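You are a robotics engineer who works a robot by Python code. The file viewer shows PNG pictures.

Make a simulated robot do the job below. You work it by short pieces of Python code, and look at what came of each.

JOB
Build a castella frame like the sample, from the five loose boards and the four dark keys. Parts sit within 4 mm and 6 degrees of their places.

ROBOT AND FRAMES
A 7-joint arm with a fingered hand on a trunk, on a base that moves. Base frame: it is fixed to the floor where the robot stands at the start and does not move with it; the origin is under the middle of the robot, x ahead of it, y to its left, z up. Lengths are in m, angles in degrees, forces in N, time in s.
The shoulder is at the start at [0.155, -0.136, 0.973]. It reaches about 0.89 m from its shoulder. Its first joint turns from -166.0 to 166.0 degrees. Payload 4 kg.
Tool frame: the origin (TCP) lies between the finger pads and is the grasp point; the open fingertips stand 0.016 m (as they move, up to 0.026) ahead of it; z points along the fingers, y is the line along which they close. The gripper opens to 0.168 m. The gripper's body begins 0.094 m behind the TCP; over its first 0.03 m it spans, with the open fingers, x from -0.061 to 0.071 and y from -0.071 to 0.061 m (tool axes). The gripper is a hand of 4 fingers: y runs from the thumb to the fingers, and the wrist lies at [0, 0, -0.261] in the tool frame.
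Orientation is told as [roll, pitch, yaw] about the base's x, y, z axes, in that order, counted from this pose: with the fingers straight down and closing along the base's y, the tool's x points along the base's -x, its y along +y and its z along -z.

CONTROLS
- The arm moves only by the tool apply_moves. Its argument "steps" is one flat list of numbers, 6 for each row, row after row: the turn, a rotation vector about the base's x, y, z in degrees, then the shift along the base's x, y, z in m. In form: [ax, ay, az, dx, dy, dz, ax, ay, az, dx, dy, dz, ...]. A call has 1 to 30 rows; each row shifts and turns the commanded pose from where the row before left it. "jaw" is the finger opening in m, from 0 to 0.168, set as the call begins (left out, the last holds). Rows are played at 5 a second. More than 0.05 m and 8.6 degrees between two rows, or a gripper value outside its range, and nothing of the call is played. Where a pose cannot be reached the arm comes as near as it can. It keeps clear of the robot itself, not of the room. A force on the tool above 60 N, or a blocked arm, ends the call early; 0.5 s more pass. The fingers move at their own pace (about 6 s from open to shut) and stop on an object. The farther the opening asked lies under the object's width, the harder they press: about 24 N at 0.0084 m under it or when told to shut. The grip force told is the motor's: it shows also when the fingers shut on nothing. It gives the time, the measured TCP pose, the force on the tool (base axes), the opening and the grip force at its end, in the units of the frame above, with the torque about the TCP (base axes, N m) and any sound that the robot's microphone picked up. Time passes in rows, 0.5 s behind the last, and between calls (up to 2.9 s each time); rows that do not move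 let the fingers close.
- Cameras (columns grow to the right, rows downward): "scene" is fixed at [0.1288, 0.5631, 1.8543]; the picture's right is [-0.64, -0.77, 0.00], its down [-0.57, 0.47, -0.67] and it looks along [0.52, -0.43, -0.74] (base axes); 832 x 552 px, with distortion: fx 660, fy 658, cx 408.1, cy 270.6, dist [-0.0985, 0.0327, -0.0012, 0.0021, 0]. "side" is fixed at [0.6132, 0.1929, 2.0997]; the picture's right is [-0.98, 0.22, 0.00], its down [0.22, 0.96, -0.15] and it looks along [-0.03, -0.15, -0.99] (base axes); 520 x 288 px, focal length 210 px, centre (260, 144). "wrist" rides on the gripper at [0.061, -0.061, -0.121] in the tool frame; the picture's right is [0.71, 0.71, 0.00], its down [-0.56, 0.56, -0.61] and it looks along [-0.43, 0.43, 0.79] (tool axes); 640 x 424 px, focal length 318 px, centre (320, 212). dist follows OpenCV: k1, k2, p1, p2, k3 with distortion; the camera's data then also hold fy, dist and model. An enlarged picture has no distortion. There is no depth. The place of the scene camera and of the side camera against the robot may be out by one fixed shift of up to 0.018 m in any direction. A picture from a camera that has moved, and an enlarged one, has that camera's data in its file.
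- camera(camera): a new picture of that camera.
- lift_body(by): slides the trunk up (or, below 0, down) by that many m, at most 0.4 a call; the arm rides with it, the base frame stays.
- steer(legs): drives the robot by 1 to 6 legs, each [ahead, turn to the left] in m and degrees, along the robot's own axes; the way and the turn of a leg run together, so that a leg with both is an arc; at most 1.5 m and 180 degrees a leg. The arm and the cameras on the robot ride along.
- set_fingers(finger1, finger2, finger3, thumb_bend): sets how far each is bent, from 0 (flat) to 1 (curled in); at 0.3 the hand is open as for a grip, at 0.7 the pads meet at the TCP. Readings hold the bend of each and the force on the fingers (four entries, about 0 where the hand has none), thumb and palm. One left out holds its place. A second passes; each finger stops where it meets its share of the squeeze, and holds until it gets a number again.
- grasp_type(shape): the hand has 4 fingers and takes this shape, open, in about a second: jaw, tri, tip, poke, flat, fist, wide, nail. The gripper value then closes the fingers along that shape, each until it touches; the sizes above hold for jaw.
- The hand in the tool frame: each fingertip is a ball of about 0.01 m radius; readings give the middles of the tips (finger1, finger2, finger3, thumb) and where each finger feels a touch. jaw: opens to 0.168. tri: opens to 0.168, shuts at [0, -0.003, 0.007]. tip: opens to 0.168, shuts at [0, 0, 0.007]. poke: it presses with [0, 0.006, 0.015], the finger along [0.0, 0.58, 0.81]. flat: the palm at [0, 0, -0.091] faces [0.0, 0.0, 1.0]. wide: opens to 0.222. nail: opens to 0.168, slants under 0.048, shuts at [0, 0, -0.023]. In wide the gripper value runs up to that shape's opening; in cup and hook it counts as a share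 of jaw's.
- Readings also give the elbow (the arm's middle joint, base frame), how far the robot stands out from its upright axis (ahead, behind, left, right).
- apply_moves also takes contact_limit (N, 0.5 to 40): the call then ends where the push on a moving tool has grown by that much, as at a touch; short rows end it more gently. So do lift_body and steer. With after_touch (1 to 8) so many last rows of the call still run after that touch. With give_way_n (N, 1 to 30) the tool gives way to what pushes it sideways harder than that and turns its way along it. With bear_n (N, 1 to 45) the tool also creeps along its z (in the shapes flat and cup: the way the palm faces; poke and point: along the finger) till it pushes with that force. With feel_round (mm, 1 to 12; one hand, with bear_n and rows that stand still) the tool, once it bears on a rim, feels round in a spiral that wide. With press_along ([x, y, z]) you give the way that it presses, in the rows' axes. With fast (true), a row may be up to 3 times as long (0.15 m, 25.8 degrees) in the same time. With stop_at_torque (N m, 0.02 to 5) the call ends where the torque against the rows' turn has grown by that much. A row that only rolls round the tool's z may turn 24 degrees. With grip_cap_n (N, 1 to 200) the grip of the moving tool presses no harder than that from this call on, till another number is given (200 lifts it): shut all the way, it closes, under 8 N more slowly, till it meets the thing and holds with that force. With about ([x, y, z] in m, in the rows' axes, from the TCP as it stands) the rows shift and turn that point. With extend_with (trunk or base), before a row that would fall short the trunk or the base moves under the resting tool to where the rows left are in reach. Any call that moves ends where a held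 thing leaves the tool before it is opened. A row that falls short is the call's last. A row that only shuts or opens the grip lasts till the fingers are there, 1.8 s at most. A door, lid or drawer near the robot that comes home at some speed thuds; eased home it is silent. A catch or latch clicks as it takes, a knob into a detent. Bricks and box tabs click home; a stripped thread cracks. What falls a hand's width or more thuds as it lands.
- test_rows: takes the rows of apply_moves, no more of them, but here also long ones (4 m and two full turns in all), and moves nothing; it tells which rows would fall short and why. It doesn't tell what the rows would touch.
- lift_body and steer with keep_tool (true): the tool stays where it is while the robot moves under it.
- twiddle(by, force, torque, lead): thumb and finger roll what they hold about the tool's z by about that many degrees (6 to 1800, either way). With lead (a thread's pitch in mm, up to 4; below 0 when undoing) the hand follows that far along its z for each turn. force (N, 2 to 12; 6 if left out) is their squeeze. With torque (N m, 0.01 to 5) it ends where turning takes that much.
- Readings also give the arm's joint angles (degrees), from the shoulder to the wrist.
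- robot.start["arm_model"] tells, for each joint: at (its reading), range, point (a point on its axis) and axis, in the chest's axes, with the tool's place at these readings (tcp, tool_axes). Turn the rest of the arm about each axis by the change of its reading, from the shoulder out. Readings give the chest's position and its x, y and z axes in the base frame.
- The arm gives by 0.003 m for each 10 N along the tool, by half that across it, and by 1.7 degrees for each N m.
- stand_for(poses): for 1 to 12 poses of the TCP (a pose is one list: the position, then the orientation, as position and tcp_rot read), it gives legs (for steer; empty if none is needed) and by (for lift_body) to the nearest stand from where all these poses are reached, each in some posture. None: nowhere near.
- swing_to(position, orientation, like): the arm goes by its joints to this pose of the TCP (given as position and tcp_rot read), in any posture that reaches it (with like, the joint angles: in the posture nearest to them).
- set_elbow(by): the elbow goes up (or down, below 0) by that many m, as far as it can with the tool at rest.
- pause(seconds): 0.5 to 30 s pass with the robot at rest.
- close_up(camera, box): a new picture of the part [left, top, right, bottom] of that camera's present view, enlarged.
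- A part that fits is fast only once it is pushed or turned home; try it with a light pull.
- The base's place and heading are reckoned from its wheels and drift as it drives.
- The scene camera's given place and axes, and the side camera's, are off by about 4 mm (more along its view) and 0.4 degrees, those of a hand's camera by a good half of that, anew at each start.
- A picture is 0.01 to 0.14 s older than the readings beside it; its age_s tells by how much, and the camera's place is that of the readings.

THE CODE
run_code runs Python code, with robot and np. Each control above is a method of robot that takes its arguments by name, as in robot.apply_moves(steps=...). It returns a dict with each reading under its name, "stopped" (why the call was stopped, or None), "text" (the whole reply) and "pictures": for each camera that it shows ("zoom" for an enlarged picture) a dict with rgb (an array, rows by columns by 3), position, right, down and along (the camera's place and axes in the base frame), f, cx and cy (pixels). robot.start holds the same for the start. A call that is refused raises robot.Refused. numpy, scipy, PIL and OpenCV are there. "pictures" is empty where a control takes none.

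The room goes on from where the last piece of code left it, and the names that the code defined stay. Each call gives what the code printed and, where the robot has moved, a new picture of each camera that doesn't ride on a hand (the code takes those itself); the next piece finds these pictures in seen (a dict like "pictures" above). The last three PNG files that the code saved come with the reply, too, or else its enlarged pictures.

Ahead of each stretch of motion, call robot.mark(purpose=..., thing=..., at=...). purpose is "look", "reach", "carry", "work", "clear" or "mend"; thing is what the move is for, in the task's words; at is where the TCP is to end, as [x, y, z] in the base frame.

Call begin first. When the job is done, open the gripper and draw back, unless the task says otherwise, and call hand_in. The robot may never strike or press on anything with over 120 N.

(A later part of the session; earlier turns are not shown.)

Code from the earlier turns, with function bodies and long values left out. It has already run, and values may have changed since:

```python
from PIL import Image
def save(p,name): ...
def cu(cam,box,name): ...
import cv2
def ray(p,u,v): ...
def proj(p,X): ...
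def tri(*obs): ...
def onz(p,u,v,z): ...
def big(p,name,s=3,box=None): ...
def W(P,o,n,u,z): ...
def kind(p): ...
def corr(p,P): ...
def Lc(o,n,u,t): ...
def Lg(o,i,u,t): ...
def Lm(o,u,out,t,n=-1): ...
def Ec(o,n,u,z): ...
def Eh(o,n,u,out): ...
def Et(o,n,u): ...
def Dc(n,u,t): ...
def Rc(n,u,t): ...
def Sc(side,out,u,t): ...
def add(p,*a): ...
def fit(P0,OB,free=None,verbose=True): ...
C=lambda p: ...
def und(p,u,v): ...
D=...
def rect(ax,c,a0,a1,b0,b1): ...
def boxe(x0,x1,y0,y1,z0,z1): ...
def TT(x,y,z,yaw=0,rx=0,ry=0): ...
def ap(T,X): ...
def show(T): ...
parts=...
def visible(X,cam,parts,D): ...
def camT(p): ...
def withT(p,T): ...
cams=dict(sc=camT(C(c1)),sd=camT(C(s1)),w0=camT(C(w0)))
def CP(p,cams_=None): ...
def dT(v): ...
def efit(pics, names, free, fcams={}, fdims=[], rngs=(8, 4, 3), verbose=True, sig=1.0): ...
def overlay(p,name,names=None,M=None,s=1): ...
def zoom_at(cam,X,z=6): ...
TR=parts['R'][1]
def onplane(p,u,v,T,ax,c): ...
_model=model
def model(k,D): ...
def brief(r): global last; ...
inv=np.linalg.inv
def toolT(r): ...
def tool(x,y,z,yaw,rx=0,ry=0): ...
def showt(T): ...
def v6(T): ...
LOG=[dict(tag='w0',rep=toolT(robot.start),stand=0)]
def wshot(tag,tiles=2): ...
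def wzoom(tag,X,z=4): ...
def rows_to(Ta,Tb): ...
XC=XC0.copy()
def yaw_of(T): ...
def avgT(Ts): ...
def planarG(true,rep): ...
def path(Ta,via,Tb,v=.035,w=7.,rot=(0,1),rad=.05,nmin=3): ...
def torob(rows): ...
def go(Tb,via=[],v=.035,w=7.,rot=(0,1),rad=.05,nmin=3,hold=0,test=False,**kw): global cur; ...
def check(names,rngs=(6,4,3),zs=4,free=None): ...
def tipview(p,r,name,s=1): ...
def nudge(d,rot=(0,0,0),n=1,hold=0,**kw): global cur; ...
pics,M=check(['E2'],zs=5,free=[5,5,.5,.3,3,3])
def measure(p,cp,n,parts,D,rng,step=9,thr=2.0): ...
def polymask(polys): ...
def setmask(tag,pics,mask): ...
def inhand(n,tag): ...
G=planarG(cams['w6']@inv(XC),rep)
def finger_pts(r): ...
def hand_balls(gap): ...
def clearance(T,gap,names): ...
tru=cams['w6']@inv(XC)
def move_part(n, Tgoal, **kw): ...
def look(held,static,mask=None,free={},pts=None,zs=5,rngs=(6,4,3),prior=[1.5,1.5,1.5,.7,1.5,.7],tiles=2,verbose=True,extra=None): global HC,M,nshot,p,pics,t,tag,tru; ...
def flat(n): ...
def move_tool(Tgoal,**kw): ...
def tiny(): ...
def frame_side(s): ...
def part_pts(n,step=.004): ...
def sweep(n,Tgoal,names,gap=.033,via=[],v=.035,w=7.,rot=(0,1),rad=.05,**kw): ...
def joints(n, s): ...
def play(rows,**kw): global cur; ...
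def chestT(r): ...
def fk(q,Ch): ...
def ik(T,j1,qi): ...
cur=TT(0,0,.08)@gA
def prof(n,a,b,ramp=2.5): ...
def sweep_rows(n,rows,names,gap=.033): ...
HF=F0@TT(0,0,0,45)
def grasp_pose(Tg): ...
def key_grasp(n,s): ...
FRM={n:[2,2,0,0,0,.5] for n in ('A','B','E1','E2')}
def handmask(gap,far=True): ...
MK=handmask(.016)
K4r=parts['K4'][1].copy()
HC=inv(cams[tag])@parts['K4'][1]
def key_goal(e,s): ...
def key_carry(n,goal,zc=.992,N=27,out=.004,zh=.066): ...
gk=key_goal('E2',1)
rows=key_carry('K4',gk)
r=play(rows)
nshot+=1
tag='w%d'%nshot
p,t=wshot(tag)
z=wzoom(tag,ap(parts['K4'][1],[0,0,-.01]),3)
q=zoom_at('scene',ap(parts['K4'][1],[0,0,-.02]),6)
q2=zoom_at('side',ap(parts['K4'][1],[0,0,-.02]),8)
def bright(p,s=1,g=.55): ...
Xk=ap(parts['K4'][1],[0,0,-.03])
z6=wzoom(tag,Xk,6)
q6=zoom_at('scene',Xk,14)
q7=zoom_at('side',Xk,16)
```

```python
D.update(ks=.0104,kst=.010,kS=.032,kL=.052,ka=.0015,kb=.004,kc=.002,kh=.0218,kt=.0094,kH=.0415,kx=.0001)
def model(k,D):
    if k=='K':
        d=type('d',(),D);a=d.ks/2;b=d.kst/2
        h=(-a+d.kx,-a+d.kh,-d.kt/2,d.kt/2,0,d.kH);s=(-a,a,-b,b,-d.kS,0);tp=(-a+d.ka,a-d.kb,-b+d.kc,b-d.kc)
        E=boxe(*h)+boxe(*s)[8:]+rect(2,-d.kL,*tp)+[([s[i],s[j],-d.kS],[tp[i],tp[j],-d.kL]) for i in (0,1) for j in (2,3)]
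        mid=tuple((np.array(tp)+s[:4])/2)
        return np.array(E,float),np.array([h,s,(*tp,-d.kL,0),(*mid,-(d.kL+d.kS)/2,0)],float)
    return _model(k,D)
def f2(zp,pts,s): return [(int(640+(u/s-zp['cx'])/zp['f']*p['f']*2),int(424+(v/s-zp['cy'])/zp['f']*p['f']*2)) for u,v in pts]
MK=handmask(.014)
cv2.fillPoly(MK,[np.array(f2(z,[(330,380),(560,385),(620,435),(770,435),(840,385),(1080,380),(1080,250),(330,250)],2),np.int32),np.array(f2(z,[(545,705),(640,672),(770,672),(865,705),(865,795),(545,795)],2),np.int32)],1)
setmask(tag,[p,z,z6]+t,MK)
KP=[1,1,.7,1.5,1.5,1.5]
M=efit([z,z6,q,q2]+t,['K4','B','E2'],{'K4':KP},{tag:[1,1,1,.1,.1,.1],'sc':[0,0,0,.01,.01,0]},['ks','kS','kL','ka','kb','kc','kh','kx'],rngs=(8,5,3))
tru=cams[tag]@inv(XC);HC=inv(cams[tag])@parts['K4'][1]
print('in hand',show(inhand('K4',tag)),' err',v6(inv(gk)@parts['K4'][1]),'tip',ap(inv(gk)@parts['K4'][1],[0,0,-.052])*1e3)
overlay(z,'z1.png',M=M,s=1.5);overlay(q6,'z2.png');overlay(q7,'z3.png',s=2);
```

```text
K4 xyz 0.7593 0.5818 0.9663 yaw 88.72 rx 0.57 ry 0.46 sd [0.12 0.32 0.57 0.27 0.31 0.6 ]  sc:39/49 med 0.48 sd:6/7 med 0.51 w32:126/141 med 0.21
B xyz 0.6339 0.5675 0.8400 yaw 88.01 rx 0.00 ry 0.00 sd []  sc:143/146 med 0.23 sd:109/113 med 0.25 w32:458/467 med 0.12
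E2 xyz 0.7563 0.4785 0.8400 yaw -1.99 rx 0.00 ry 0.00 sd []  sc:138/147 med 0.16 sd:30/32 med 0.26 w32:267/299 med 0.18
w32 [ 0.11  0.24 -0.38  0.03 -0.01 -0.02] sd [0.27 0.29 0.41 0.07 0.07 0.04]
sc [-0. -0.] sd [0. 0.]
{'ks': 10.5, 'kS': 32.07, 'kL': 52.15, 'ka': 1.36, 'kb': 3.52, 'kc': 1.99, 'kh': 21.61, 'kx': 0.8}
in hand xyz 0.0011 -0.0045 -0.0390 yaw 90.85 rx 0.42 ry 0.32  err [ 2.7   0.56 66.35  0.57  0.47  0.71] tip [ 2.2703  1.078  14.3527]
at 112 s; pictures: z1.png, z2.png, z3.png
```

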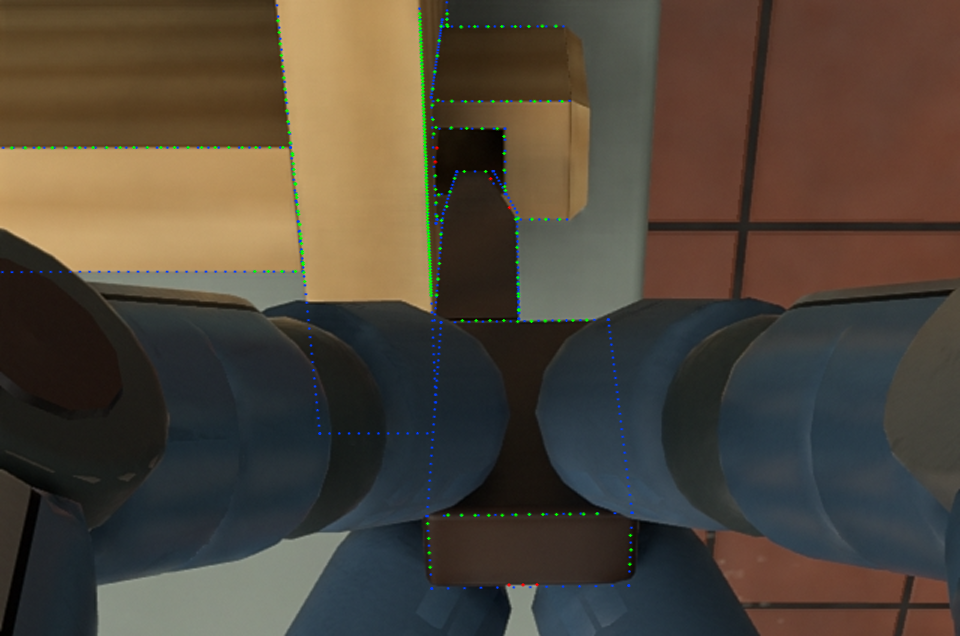

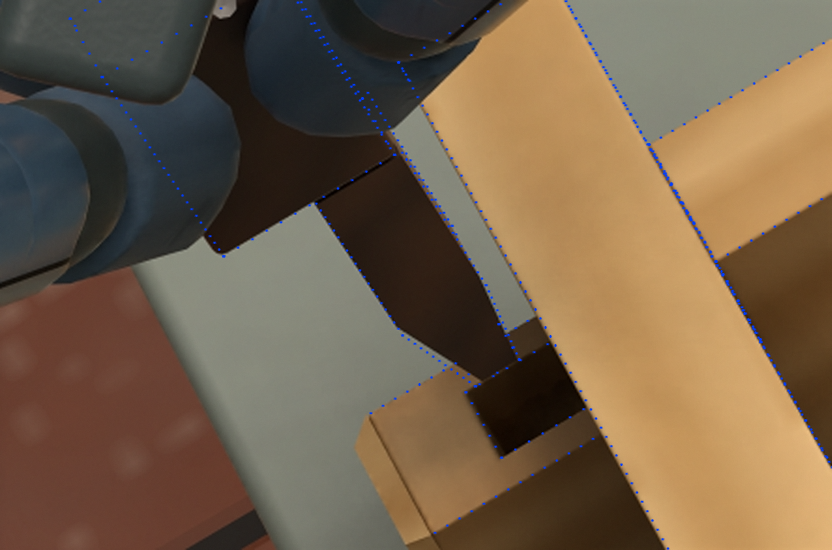

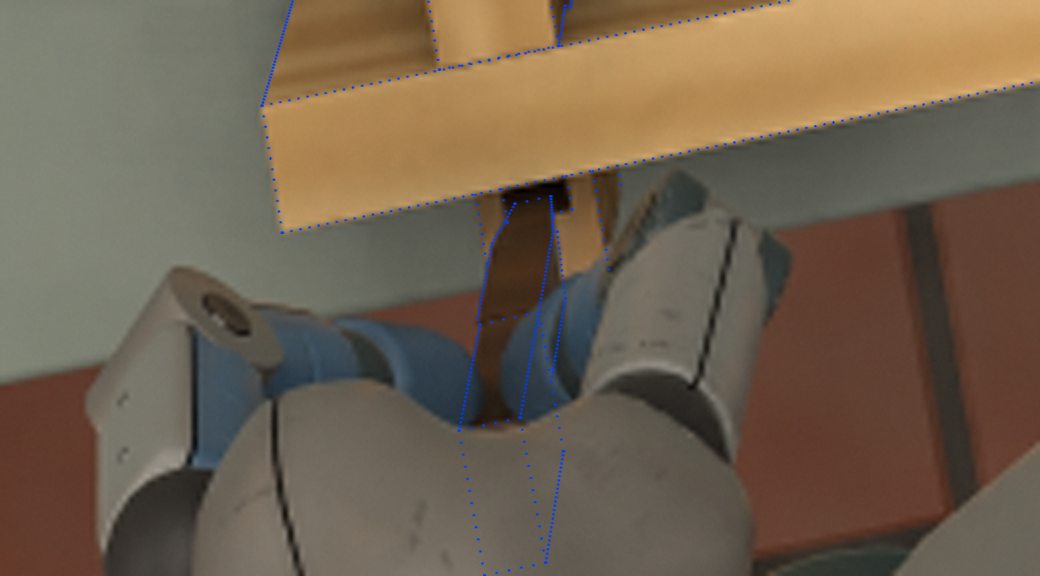

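```python
D['kb']=.0042
def key_goal(e,s): return parts[e][1]@TT(0,s*.1006,.06,90*s)
def klook(n,e,s,prior=[.5,.5,.3,.7,.7,.7],dims=[],verbose=False,freeB=True):
    global nshot,tag,p,t,tru,HC,z,z6,q,q2,M,gk
    L='B' if s>0 else 'A';nshot+=1;tag='w%d'%nshot;p,t=wshot(tag);parts[n][1]=cams[tag]@HC
    z=wzoom(tag,ap(parts[n][1],[0,0,-.01]),3);z6=wzoom(tag,ap(parts[n][1],[0,0,-.03]),6);setmask(tag,[p,z,z6]+t,MK)
    Xh=ap(key_goal(e,s),[0,0,.02]);q=zoom_at('scene',Xh,6);q2=zoom_at('side',Xh,7);q3=zoom_at('side',np.array([.63,.48,.9]),5);q4=zoom_at('scene',np.array([.65,.47,.88]),2.6)
    cams['sc']=cams['sc0'].copy();N=['A','B','E1','E2']
    if 'off' in LOG[-2]: cams[tag]=TT(*LOG[-2]['off'])@cams[tag]
    efit([p],N,{},{tag:[3,3,3,.2,.2,.2]},rngs=(6,4,3),verbose=False);efit(t,N,{},{tag:[2,2,2,.15,.15,.15]},rngs=(4,3),verbose=False);parts[n][1]=cams[tag]@HC
    efit([z],[n],{n:prior},rngs=(9,6,4),verbose=False)
    fr={n:prior}
    if freeB: fr.update({k:[.5,.5,0,0,0,.2] for k in N})
    M=efit([z,z6,q,q2,q3,q4]+t,[n]+N,fr,{tag:[1,1,1,.1,.1,.1],'sc':[0,0,0,.005,.005,0]},dims,rngs=(6,4,3),verbose=verbose)
    tru=cams[tag]@inv(XC);HC=inv(cams[tag])@parts[n][1];gk=key_goal(e,s);LOG[-1]['off']=(tru-G@LOG[-1]['rep'])[:3,3]
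    o=''
    for k in (n,e,L):
        for c in ('sc','sd',tag):
            r=[m['r'] for m in M if m['n']==k and m['p']['cam']==c]
            if r: r=np.concatenate(r);o+=' %s/%s %d/%d'%(k,c,(abs(r)<1).sum(),len(r))
    print(tag,o);print('   true',showt(tru),'true-cmd',(rows_to(cur,tru)*[1,1,1,1e3,1e3,1e3]).round(2))
    print('   in hand',show(inhand(n,tag)));print('   err',v6(inv(gk)@parts[n][1]),'tip',(ap(inv(gk)@parts[n][1],[0,0,-.052])*1e3).round(2))
    overlay(z,'z1.png',s=1.3)
def key_down(n,zto,N=6,nl=3,**kw):
    dl=rows_to(tru,gk@TT(0,0,zto)@inv(parts[n][1])@tru);rows=np.zeros((N,6));rows[:,:5]=prof(N,0,nl,1)[:,None]*dl[:5];rows[:,5]=prof(N,0,N,2)*dl[5];return play(rows,**kw)
robot.mark(purpose='work',thing='first key into its tenon',at=[0.76,0.585,0.94])
r=key_down('K4',.040,contact_limit=5)
klook('K4','E2',1,dims=['ka','kb','kc','kL'],verbose=True)
```

```text
t 113.5 stop None pos [0.7673, 0.5766, 0.9812] rot [1.0, -0.3, -48.2] F [1.1, 0.0, -0.5] Tq [0.01, -0.01, -0.01] gap 0.0191 ff 19.6 [19.0, 18.6, 18.8, 0.1, 18.2, 0.1]
   q [31.1, 28.2, 33.8, 74.5, 0.0, 70.7, -17.7] trunk [-0.583, 0.007] base [0.2358, 0.1953, 83.3] elbow [0.5039, 0.4584, 1.2981]
K4 xyz 0.7605 0.5793 0.9398 yaw 88.17 rx -0.38 ry -0.04 sd [0.12 0.21 0.28 0.22 0.14 0.46]  sc:38/56 med 0.67 sd:5/8 med 0.79 w33:104/124 med 0.29
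A xyz 0.6281 0.3979 0.8400 yaw -91.99 rx 0.00 ry 0.00 sd [0.18 0.23 0.09]  sc:24/29 med 0.29 sd:95/101 med 0.10 w33:83/84 med 0.18
B xyz 0.6339 0.5676 0.8400 yaw 88.01 rx 0.00 ry 0.00 sd [0.1  0.33 0.05]  sc:272/278 med 0.21 sd:183/190 med 0.20 w33:199/207 med 0.20
E1 xyz 0.5064 0.4871 0.8400 yaw -2.00 rx 0.00 ry 0.00 sd [0.17 0.48 0.16]  sc:71/72 med 0.04 sd:42/43 med 0.08
E2 xyz 0.7563 0.4786 0.8400 yaw -1.99 rx 0.00 ry 0.00 sd [0.12 0.11 0.06]  sc:197/206 med 0.15 sd:89/92 med 0.10 w33:255/291 med 0.15
w33 [ 0.21  0.15  0.16  0.02 -0.04  0.  ] sd [0.23 0.25 0.3  0.06 0.06 0.05]
sc [-0. -0.] sd [0. 0.]
{'ka': 1.49, 'kb': 4.64, 'kc': 2.31, 'kL': 52.0}
w33  K4/sc 38/56 K4/sd 5/8 K4/w33 104/124 E2/sc 197/206 E2/sd 89/92 E2/w33 255/291 B/sc 272/278 B/sd 183/190 B/w33 199/207
   true xyz 0.7592 0.5836 0.9787 yaw -47.68 rx 0.80 ry -0.31 true-cmd [-0.12 -0.14  0.27 -1.7   1.12 -0.96]
   in hand xyz 0.0010 -0.0045 -0.0388 yaw 90.84 rx 0.41 ry 0.30
   err [ 0.16 -0.68 39.8  -0.38 -0.04  0.16] tip [  0.19  -1.02 -12.2 ]
at 114 s; pictures: scene, side, z1.png
```

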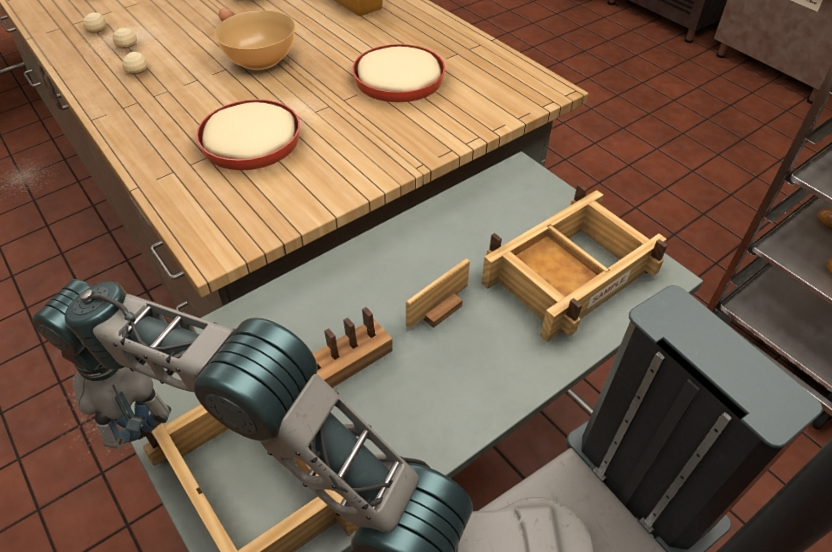

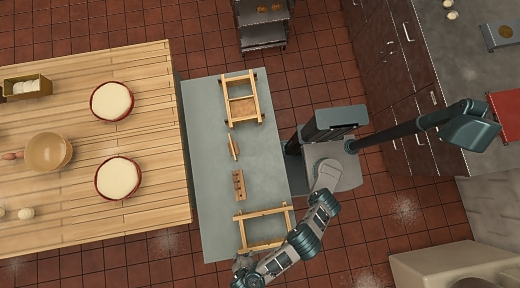

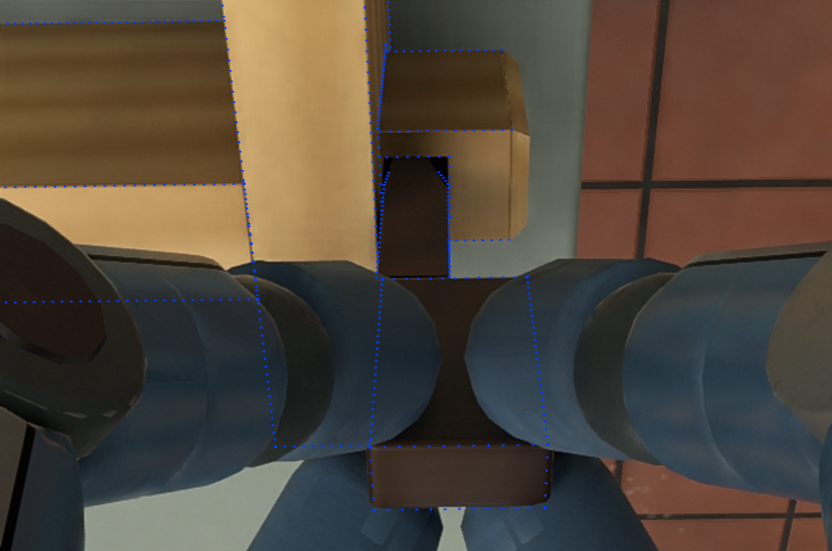

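```python
def key_slide(n,zto,N=11,**kw):
    e=ap(inv(gk)@parts[n][1],[0,0,-.026]);d=gk[:3,:3]@(-e+[0,0,-.026+zto]);rows=np.zeros((N,6));rows[:,3:5]=prof(N,0,2,1)[:,None]*d[:2];rows[:,5]=prof(N,0,N,2.5)*d[2];return play(rows,**kw)
r=key_slide('K4',.0003,contact_limit=8)
klook('K4','E2',1);joints('A',-1);joints('B',1);print(clearance(tru,.014,['B']));overlay(q,'z2.png');
```

```text
t 116.0 stop None pos [0.7669, 0.5759, 0.9404] rot [1.0, -0.3, -48.2] F [0.8, 0.3, 0.0] Tq [0.0, 0.0, 0.02] gap 0.0185 ff 17.7 [17.7, 17.3, 16.6, 0.0, 16.3, 0.0]
   q [30.3, 29.2, 36.4, 78.4, 0.0, 64.2, -17.9] trunk [-0.583, 0.007] base [0.2358, 0.1953, 83.3] elbow [0.5108, 0.4604, 1.289]
w34  K4/sc 15/22 K4/sd 1/7 K4/w34 49/56 E2/sc 143/145 E2/sd 85/87 E2/w34 207/223 B/sc 233/239 B/sd 151/165 B/w34 252/253
   true xyz 0.7588 0.5833 0.9390 yaw -47.65 rx 0.83 ry -0.36 true-cmd [-0.15 -0.19  0.29 -1.21  0.96 -1.15]
   in hand xyz 0.0008 -0.0044 -0.0388 yaw 90.65 rx 0.46 ry 0.21
   err [-0.05 -0.15  0.13 -0.38 -0.11  0.01] tip [  0.05  -0.5  -51.87]
   A E1 tip side 0.20 up 0.00 | root side 0.20 up 0.00 | gap 0.30
   A E2 tip side 0.33 up -0.00 | root side 0.34 up -0.00 | gap 0.45
   B E1 tip side -0.36 up 0.00 | root side -0.36 up 0.00 | gap 0.15
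   B E2 tip side -0.51 up 0.00 | root side -0.51 up 0.00 | gap -0.01
{'B': 3.0}
at 116 s; pictures: scene, side, z1.png, z2.png
```

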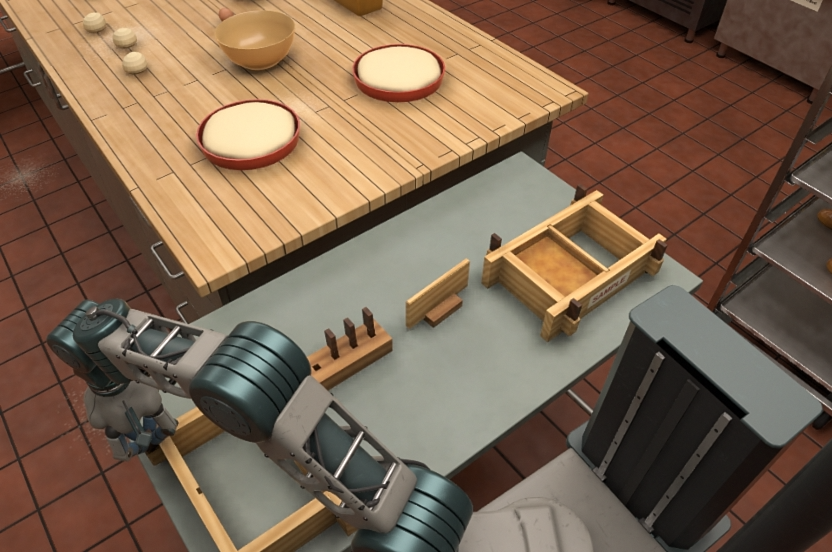

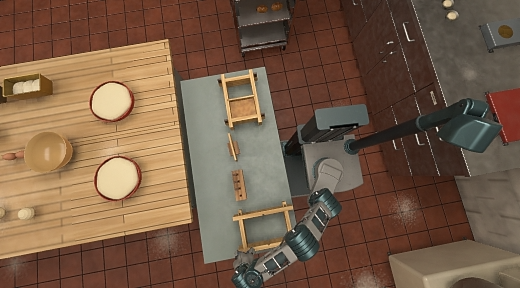

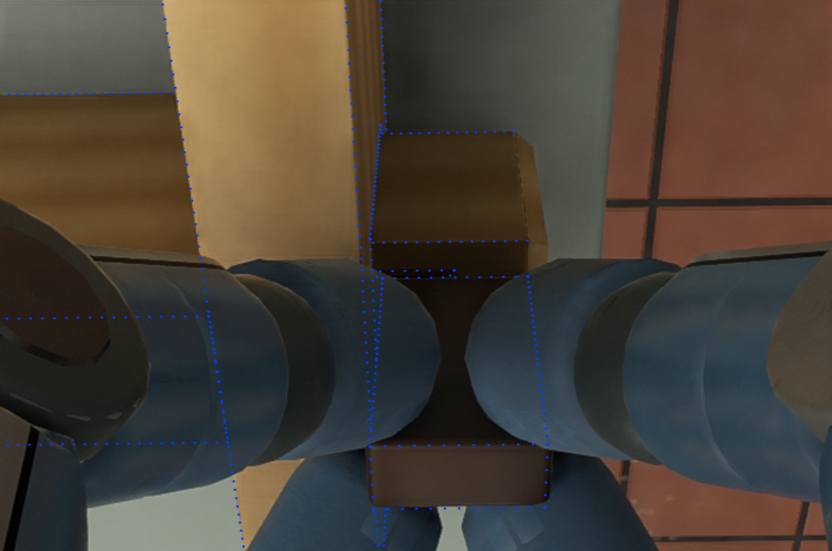

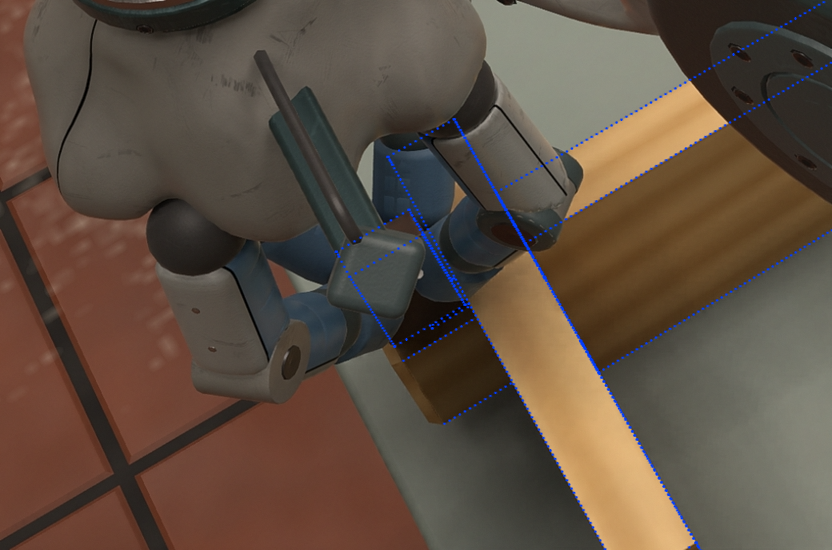

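```python
r=play([[0,0,0,0,0,-.0008]]*3+[[0]*6]*2,contact_limit=12)
klook('K4','E2',1,prior=[.5,.5,1,.7,.7,.7]);joints('A',-1);joints('B',1);print(r['fingertips'],r.get('touch'))
```

```text
t 117.1 stop None pos [0.7673, 0.5758, 0.9402] rot [1.2, -0.2, -48.2] F [0.0, -0.5, 6.1] Tq [-0.01, 0.03, 0.01] gap 0.0185 ff 17.9 [17.9, 17.6, 17.2, 0.1, 16.5, 0.2]
   q [30.2, 29.3, 36.3, 78.7, 0.0, 63.8, -17.9] trunk [-0.583, 0.007] base [0.2358, 0.1953, 83.3] elbow [0.5122, 0.4624, 1.2889]
   mean force [0.66, 0.0, 4.04]
w35  K4/sc 4/9 K4/sd 3/6 K4/w35 27/30 E2/sc 143/150 E2/sd 86/87 E2/w35 208/221 B/sc 231/237 B/sd 150/163 B/w35 257/258
   true xyz 0.7583 0.5833 0.9383 yaw -47.69 rx 0.94 ry -0.29 true-cmd [-0.02 -0.23  0.25 -1.74  0.96  0.54]
   in hand xyz 0.0010 -0.0046 -0.0390 yaw 90.61 rx 0.46 ry 0.32
   err [-0.23 -0.09 -0.75 -0.41 -0.13 -0.18] tip [ -0.12  -0.46 -52.75]
   A E1 tip side 0.33 up 0.00 | root side 0.34 up 0.00 | gap 0.31
   A E2 tip side 0.62 up -0.00 | root side 0.54 up -0.00 | gap 0.58
   B E1 tip side -0.36 up 0.00 | root side -0.36 up 0.00 | gap 0.27
   B E2 tip side -0.21 up 0.00 | root side -0.28 up 0.00 | gap -0.01
[[0.0166, -0.0001, 0.0048], [-0.0007, 0.0161, 0.005], [-0.016, -0.0002, 0.0043], [0.0003, -0.0155, 0.0065]] [[0.0115, 0.0046, 0.004], [0.0045, 0.0102, 0.0051], [-0.011, -0.0047, 0.0056], [-0.0042, -0.0112, 0.0058]]
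at 117 s; pictures: scene, side, z1.png
```

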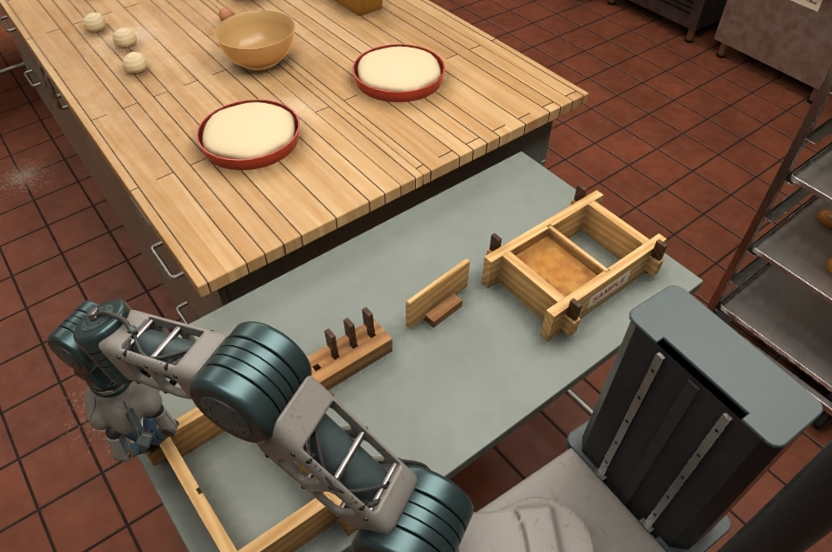

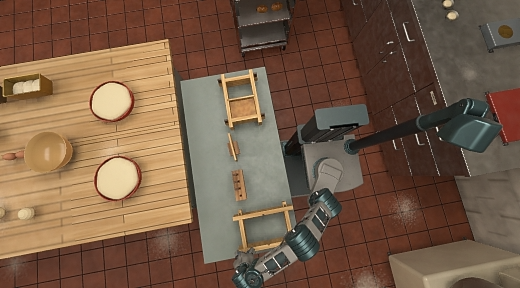

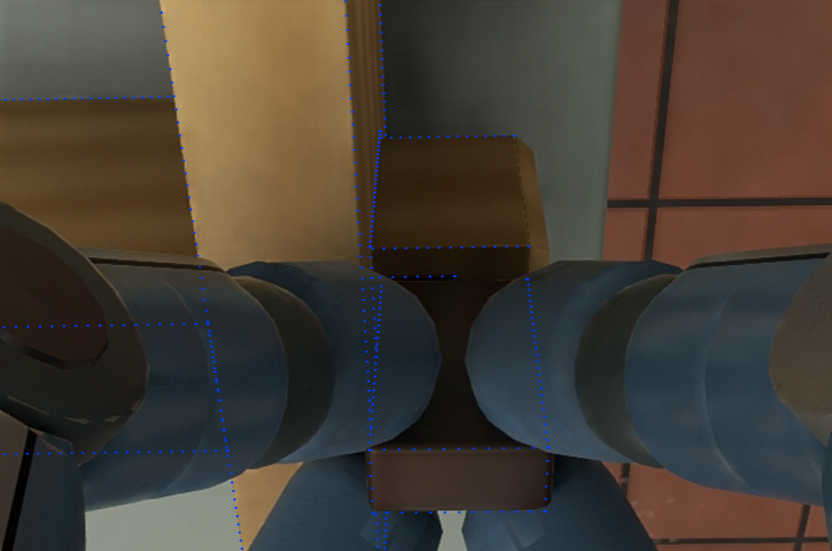

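```python
def leave_to(Tgoal,zc=.995,N=24,jaw=.036,names=()):
    dl=rows_to(tru,Tgoal);rows=np.zeros((N,6));rows[:,:3]=prof(N,6,N-2)[:,None]*dl[:3];rows[:,3:5]=prof(N,5,N-1,4)[:,None]*dl[3:5]
    up=zc-tru[2,3];rows[:,5]=prof(N,2,9,2.5)*up+prof(N,N-6,N,2.5)*(dl[5]-up);rows[0,5]+=.0017
    sweep_rows(None,rows,names,gap=jaw);return rows
parts['K4'][1]=key_goal('E2',1)
gK=key_grasp('K3',1);hv=TT(*(parts['K3'][1][:3,2]*.028))@gK
rows=leave_to(hv,names=['K4','K3','K2','A','B'])
robot.mark(purpose='clear',thing='first key',at=[0.758,0.583,0.995])
r=play(rows[:2],jaw=.036)
robot.mark(purpose='reach',thing='second key',at=[float(x) for x in gK[:3,3].round(3)])
r=play(rows[2:])
M36=handmask(.036)
look(None,['R','K1','K2'],M36,free=dict(FRM,K3=[1,1,.3,.5,.5,1],K4=[1,1,1,1,1,2]),pts=[(.74,.33,.89),(.72,.54,.88),(.54,.43,.88)])
joints('A',-1);joints('B',1);print('K4 err',v6(inv(key_goal('E2',1))@parts['K4'][1]));overlay(p,'z1.png',s=1);save(pics[1],'z2.png')
```

```text
24 rows; max step 0.0244 6.58 least clearance {'K4': (6.2, 0), 'K3': (17.8, 23), 'K2': (18.8, 23), 'A': (60.4, 14), 'B': (2.6, 0)} to J1 0.446
t 118.0 stop None pos [0.7672, 0.5758, 0.9399] rot [1.0, -0.3, -48.3] F [0.1, -0.4, -0.2] Tq [0.0, 0.01, -0.04] gap 0.0349 ff 0.0 [0.0, 0.0, 0.1, 0.0, 0.0, 0.0]
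   q [30.2, 29.3, 36.4, 78.6, 0.0, 64.0, -17.9] trunk [-0.583, 0.007] base [0.2358, 0.1953, 83.3] elbow [0.5133, 0.4631, 1.2883]
t 122.7 stop None pos [0.7435, 0.2345, 0.969] rot [-2.2, -1.5, -137.8] F [0.5, -0.2, -0.9] Tq [0.02, 0.03, 0.02] gap 0.0356 ff 0.1 [0.0, 0.1, 0.0, 0.0, 0.0, 0.0]
   q [41.6, 60.8, 23.7, 92.6, 0.5, 66.4, 28.4] trunk [-0.583, 0.007] base [0.2358, 0.1953, 83.3] elbow [0.4993, 0.3193, 1.3235]
R xyz 0.7280 0.2228 0.8400 yaw -2.15 rx 0.00 ry 0.00 sd []  sc:96/98 med 0.22 w36:101/102 med 0.21
K1 xyz 0.7279 0.1628 0.8982 yaw -1.90 rx 0.08 ry 2.66 sd []  w36:21/28 med 0.26
K2 xyz 0.7293 0.2028 0.8982 yaw -1.82 rx 0.18 ry 2.61 sd []  w36:25/33 med 0.37
A xyz 0.6280 0.3979 0.8400 yaw -91.99 rx 0.00 ry 0.00 sd [0.12 0.2  0.03]  sc:337/347 med 0.13 sd:65/68 med 0.08
B xyz 0.6338 0.5676 0.8400 yaw 88.04 rx 0.00 ry 0.00 sd [0.12 0.3  0.04]  sc:240/241 med 0.15 sd:75/77 med 0.22
E1 xyz 0.5062 0.4871 0.8400 yaw -2.00 rx 0.00 ry 0.00 sd [0.11 0.29 0.07]  sc:168/168 med 0.07 sd:46/46 med 0.11
E2 xyz 0.7562 0.4786 0.8400 yaw -1.87 rx 0.00 ry 0.00 sd [0.13 0.21 0.07]  sc:257/262 med 0.11 sd:51/53 med 0.14
K3 xyz 0.7309 0.2428 0.8983 yaw -1.79 rx 0.21 ry 2.62 sd [0.28 0.27 0.29 0.37 0.39 0.85]  sc:14/35 med 1.21 w36:32/41 med 0.34
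K4 xyz 0.7596 0.5781 0.9000 yaw 88.17 rx -0.07 ry -0.50 sd [0.31 0.63 0.85 0.55 0.7  1.4 ]  sc:36/47 med 0.35
w36 [-0.02 -0.11  0.01 -0.01 -0.01  0.02] sd [0.51 0.48 0.33 0.12 0.13 0.1 ]
sc [-0.    0.01] sd [0.   0.01]
w36 true xyz 0.7382 0.2428 0.9668 yaw -137.32 rx -2.30 ry -1.55
   true-cmd [ 0.12  0.08  0.   -2.48  0.67 -0.38]  true-read [ 0.03  0.04  0.01  0.62  1.29 -0.48]
   A E1 tip side 0.18 up 0.00 | root side 0.19 up 0.00 | gap 0.24
   A E2 tip side 0.59 up 0.00 | root side 0.50 up 0.00 | gap 0.39
   B E1 tip side -0.32 up 0.00 | root side -0.30 up 0.00 | gap 0.11
   B E2 tip side -0.20 up 0.00 | root side -0.27 up 0.00 | gap 0.06
K4 err [-1.   -0.13 -0.02 -0.07 -0.5   0.04]
at 123 s; pictures: scene, side, z1.png, z2.png
```

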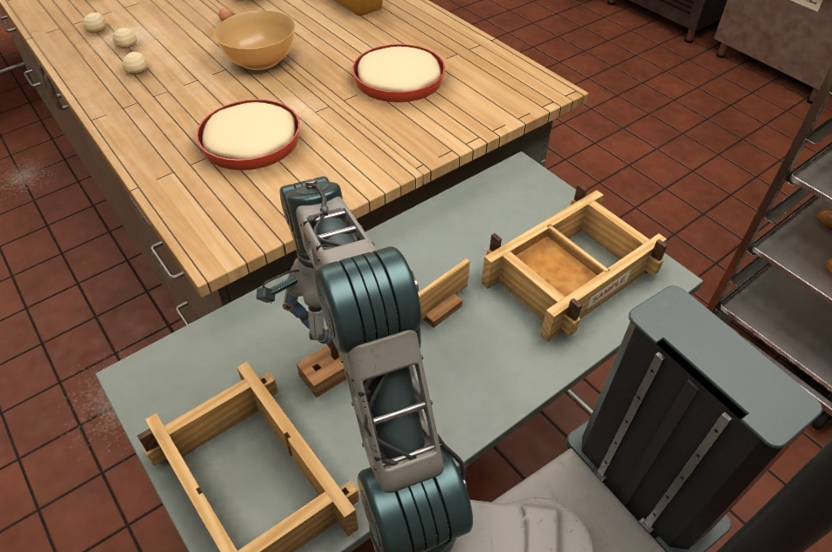

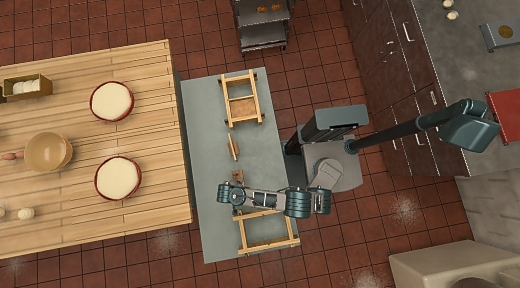

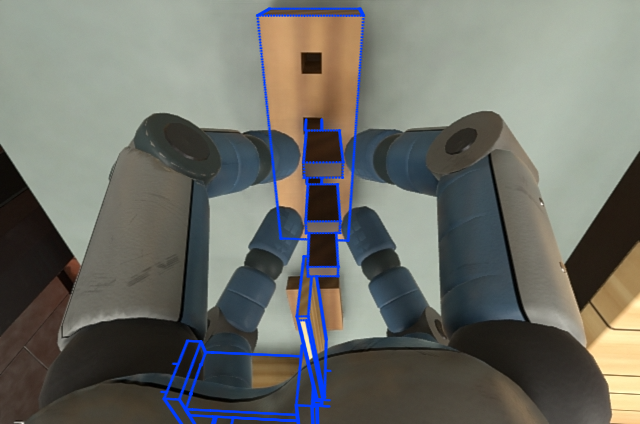

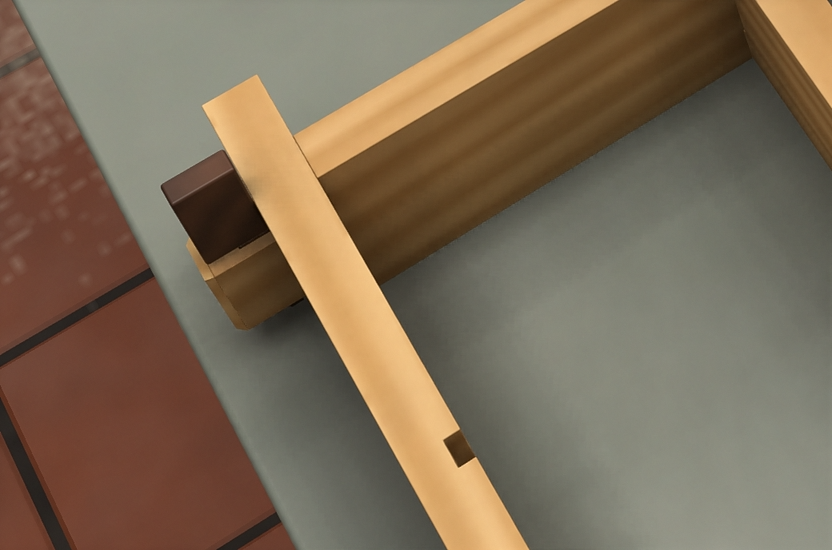

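```python
HCK=HC.copy()
def take_key(n,s,others):
    global HC
    gK=key_grasp(n,s);r=move_tool(gK,v=.01)
    look(None,['R']+others,M36,free={n:[1,1,.3,.5,.5,1]},pts=[parts[n][1][:3,3]],verbose=False)
    gK=key_grasp(n,s);d=gK[:3,3]-tru[:3,3];print('goal-true',d*1e3);assert np.abs(d).max()<.003
    r=nudge(d*[1,1,0] if np.abs(d[:2]).max()>.0004 else np.zeros(3),hold=4,jaw=.0122)
    assert min(np.array(r['finger forces'])[[0,1,2,4]])>8
    look(None,['R']+others,MK,pts=[parts[n][1][:3,3]],verbose=False)
    parts[n][1]=parts[n][1]@TT(0,0,.0012);z=wzoom(tag,ap(parts[n][1],[0,0,.01]),4);setmask(tag,[z],MK)
    efit([z],[n],{n:[1,1,.4,1,1,1]},rngs=(10,6,4));HC=inv(cams[tag])@parts[n][1];print('in hand',show(inhand(n,tag)));overlay(z,'z3.png')
take_key('K3',1,['K1','K2'])
gk=key_goal('E1',1);rows=key_carry('K3',gk,zc=.988,N=28,out=.003,zh=.062)
o=sweep_rows('K3',rows,['A','B','E1','E2','K2','K4'],gap=.014)
print(robot.test_rows(steps=[float(x) for x in torob(rows).ravel()])['text'])
```

```text
t 124.3 stop None pos [0.7447, 0.235, 0.9399] rot [-1.9, -1.6, -137.9] F [0.2, -0.1, -0.2] Tq [0.03, 0.01, -0.01] gap 0.0356 ff 0.0 [0.0, 0.0, 0.0, 0.0, 0.0, 0.1]
   q [40.8, 61.4, 26.3, 94.8, 0.8, 61.2, 28.3] trunk [-0.583, 0.007] base [0.2358, 0.1953, 83.3] elbow [0.5062, 0.3176, 1.3154]
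   read-cmd (mm,deg) [-0.8 -0.6  0.6] [ 0.14 -0.07 -0.28]
w37 true xyz 0.7394 0.2438 0.9374 yaw -137.34 rx -1.90 ry -1.52
   true-cmd [ 0.19 -0.12 -0.17 -0.86  1.18 -0.98]  true-read [ 0.01 -0.02  0.07 -0.49  1.09 -1.03]
goal-true [-1.597  -0.5813  0.6104]
t 125.7 stop None pos [0.7431, 0.2351, 0.94] rot [-1.9, -1.6, -137.9] F [-0.1, -0.4, -0.2] Tq [-0.04, 0.01, 0.0] gap 0.0177 ff 16.1 [15.0, 15.4, 15.2, 0.0, 15.6, 0.0]
   q [40.7, 61.7, 26.0, 95.3, 0.9, 61.1, 28.1] trunk [-0.583, 0.007] base [0.2358, 0.1953, 83.3] elbow [0.5068, 0.3163, 1.3179]
w38 true xyz 0.7373 0.2428 0.9374 yaw -137.34 rx -1.85 ry -1.52
   true-cmd [ 0.16 -0.16 -0.16 -1.34  0.76 -1.04]  true-read [ 0.01 -0.04  0.08  0.02  0.92 -0.84]
K3 xyz 0.7312 0.2427 0.8995 yaw -1.93 rx 0.43 ry 2.64 sd [0.24 0.27 0.39 0.33 0.89 0.9 ]  w38:23/45 med 0.95
in hand xyz 0.0005 -0.0045 -0.0381 yaw 90.42 rx 0.18 ry 0.25
28 rows; max step 0.0325 6.62 least clearance {'A': (16.1, 13), 'B': (4.4, 26), 'E1': (10.3, 27), 'E2': (81.5, 10), 'K2': (6.7, 0), 'K4': (175.9, 16)} to J1 0.348
every row is in reach
fingertips at the last pose, as now bent (base frame): [[0.507, 0.601, 0.996], [0.53, 0.6, 0.996], [0.529, 0.578, 0.997], [0.507, 0.579, 0.997]]
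at 126 s; pictures: scene, side, z3.png
```

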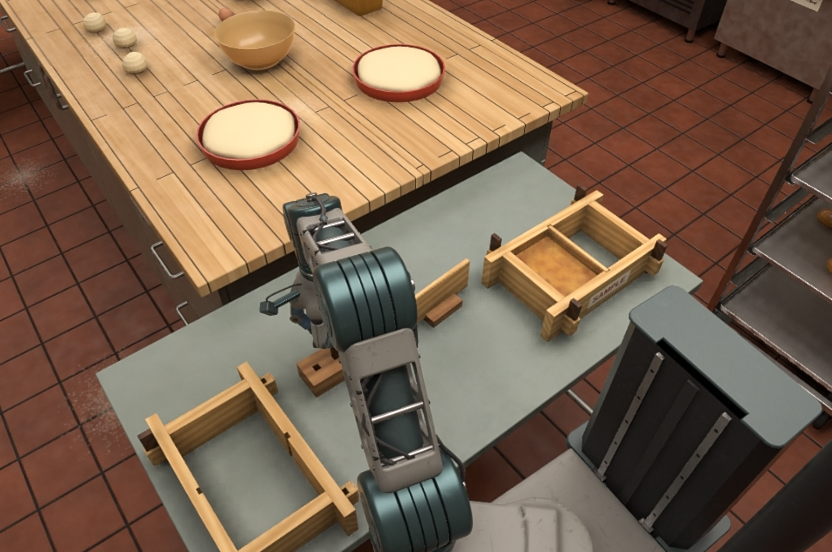

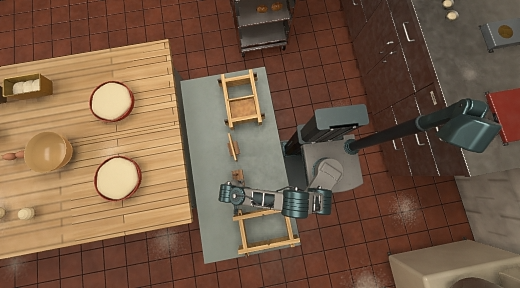

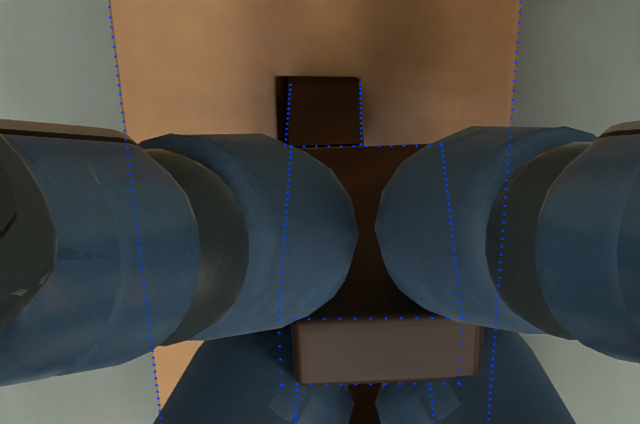

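```python
print(last['fingertips'],last.get('touch'),last.get('mean force'))
for X in last['touch']: print(ap(inv(HF),X)*1e3)
parts['K3'][1]=parts['K3'][1]@TT(.0003,0,0,0,0,1.8)
z=wzoom(tag,ap(parts['K3'][1],[0.005,0,.02]),4.5);setmask(tag,[z],MK)
q=zoom_at('scene',ap(parts['K3'][1],[0,0,.01]),10)
M=efit([z,q],['K3'],{'K3':[1,1,.4,1,2,1]},rngs=(10,6,4));print('in hand',show(inhand('K3',tag)))
Image.fromarray(bright(z,2)).save('z1.png');overlay(z,'z2.png',M=M);overlay(q,'z3.png',M=M);
```

```text
[[0.0158, 0.0, 0.0059], [0.0001, 0.0161, 0.0063], [-0.0164, -0.0007, 0.0056], [0.0003, -0.0147, 0.005]] [[0.0119, 0.0044, 0.0058], [0.0046, 0.0121, 0.0057], [-0.0099, -0.0017, 0.0053], [-0.0031, -0.009, 0.0055]] [-0.03, -0.04, -0.01]
[-5.3033 11.5258 -5.8   ]
[ 5.3033 11.8087 -5.7   ]
[ 5.7983 -8.2024 -5.3   ]
[-4.1719 -8.556  -5.5   ]
K3 xyz 0.7315 0.2426 0.8995 yaw -1.78 rx 0.73 ry 4.39 sd [0.11 0.12 0.26 0.2  0.22 0.66]  sc:36/68 med 0.82 w38:41/52 med 0.39
in hand xyz 0.0006 -0.0042 -0.0381 yaw 90.56 rx 0.47 ry 2.01
at 126 s; pictures: z1.png, z2.png, z3.png
```

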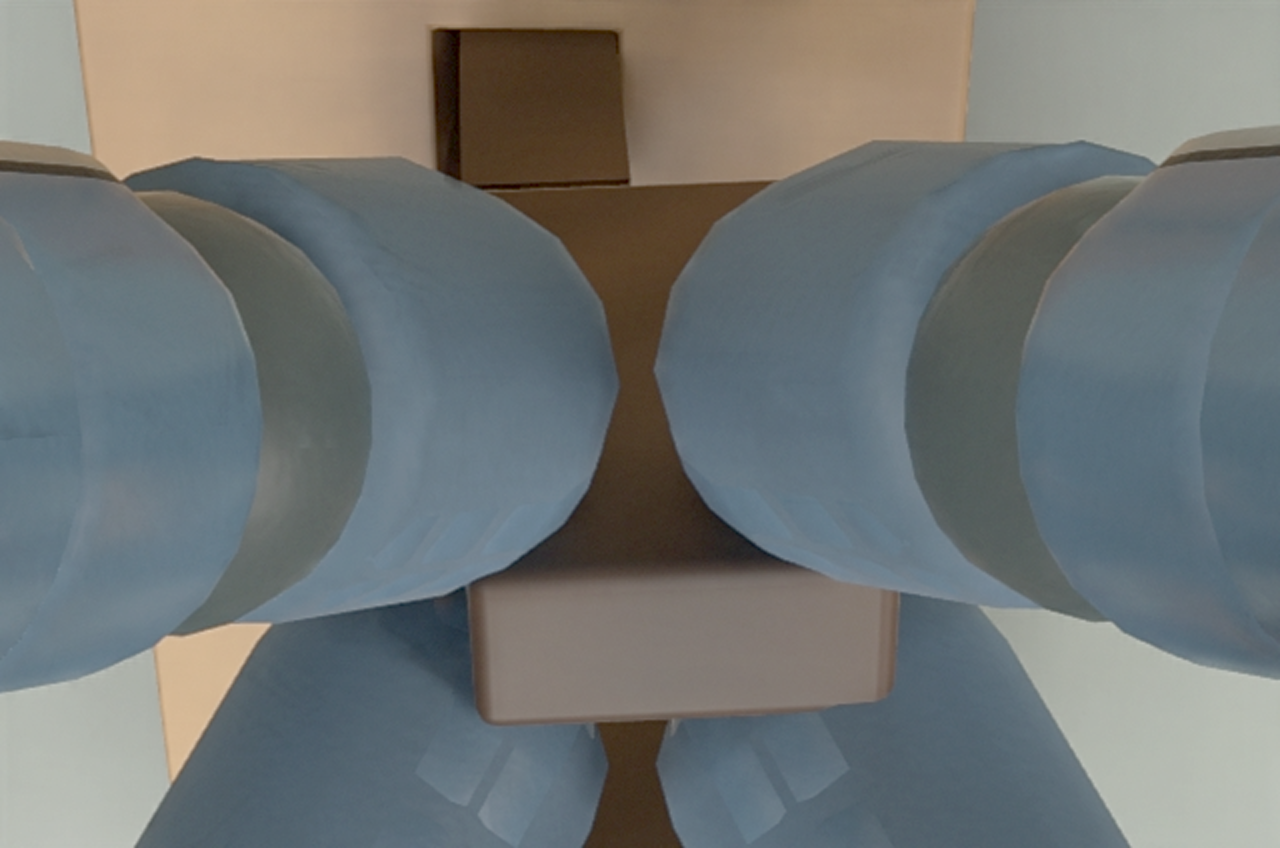

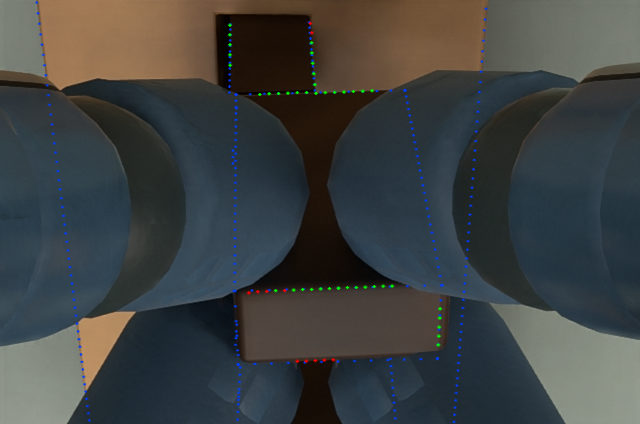

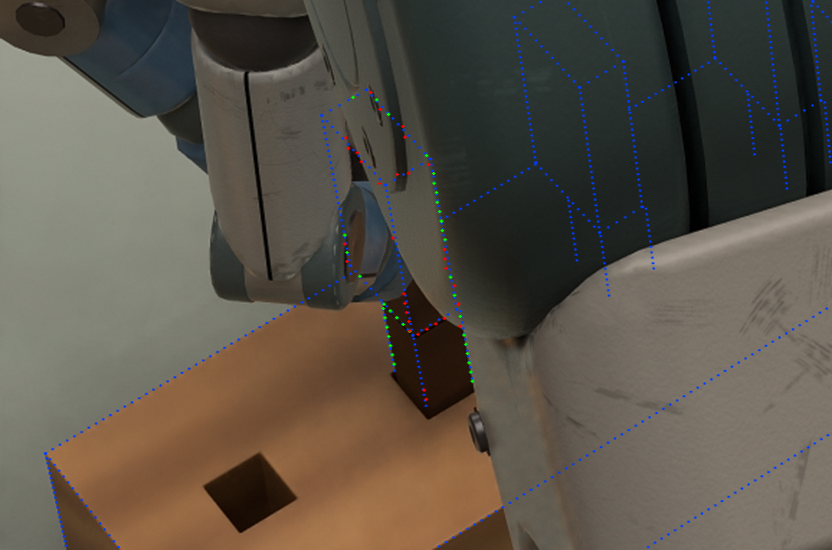

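```python
HC=inv(cams[tag])@parts['K3'][1];zprev=z
robot.mark(purpose='carry',thing='second key',at=[0.51,0.593,0.94])
ax=parts['K3'][1][:3,2].copy();ax=ax*.5+TR[:3,2]*.5
r=play([np.r_[0,0,0,ax*a*1e-3] for a in (3,6,6,4)])
look(None,['R','K1','K2'],MK,pts=[parts['K3'][1][:3,3]],verbose=False);parts['K3'][1]=cams[tag]@HC
z=wzoom(tag,ap(parts['K3'][1],[0.005,0,.015]),4);setmask(tag,[z],MK)
M=efit([z],['K3'],{'K3':[1,1,.3,1,2,1]},rngs=(10,6,4));print('in hand',show(inhand('K3',tag)));HC=inv(cams[tag])@parts['K3'][1]
print([(ap(inv(HF),X)*1e3).round(1) for X in last['touch']]);overlay(z,'z1.png',s=1.5);
```

```text
t 126.9 stop None pos [0.7437, 0.2356, 0.9581] rot [-1.8, -1.6, -137.9] F [0.1, 0.1, -0.6] Tq [0.0, 0.0, -0.01] gap 0.0183 ff 17.5 [15.8, 15.5, 16.0, 0.0, 15.2, 0.1]
   q [41.1, 61.1, 24.2, 93.9, 0.9, 64.2, 28.2] trunk [-0.583, 0.007] base [0.2358, 0.1953, 83.3] elbow [0.502, 0.323, 1.3249]
w39 true xyz 0.7381 0.2433 0.9572 yaw -137.34 rx -1.77 ry -1.43
   true-cmd [ 0.16 -0.28 -0.16 -1.28  1.42 -0.22]  true-read [ 0.04 -0.07  0.08  0.17  0.97  0.13]
K3 xyz 0.7326 0.2431 0.9192 yaw -1.63 rx 0.81 ry 4.99 sd [0.09 0.21 0.29 0.23 0.16 0.67]  w39:57/64 med 0.31
in hand xyz 0.0006 -0.0040 -0.0381 yaw 90.71 rx 0.54 ry 2.73
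[array([-5.4, 12.6, -6.1]), array([ 5.7, 11.6, -5.5]), array([ 5.4, -8.2, -4.7]), array([-3.6, -8.7, -5.4])]
at 127 s; pictures: scene, side, z1.png
```

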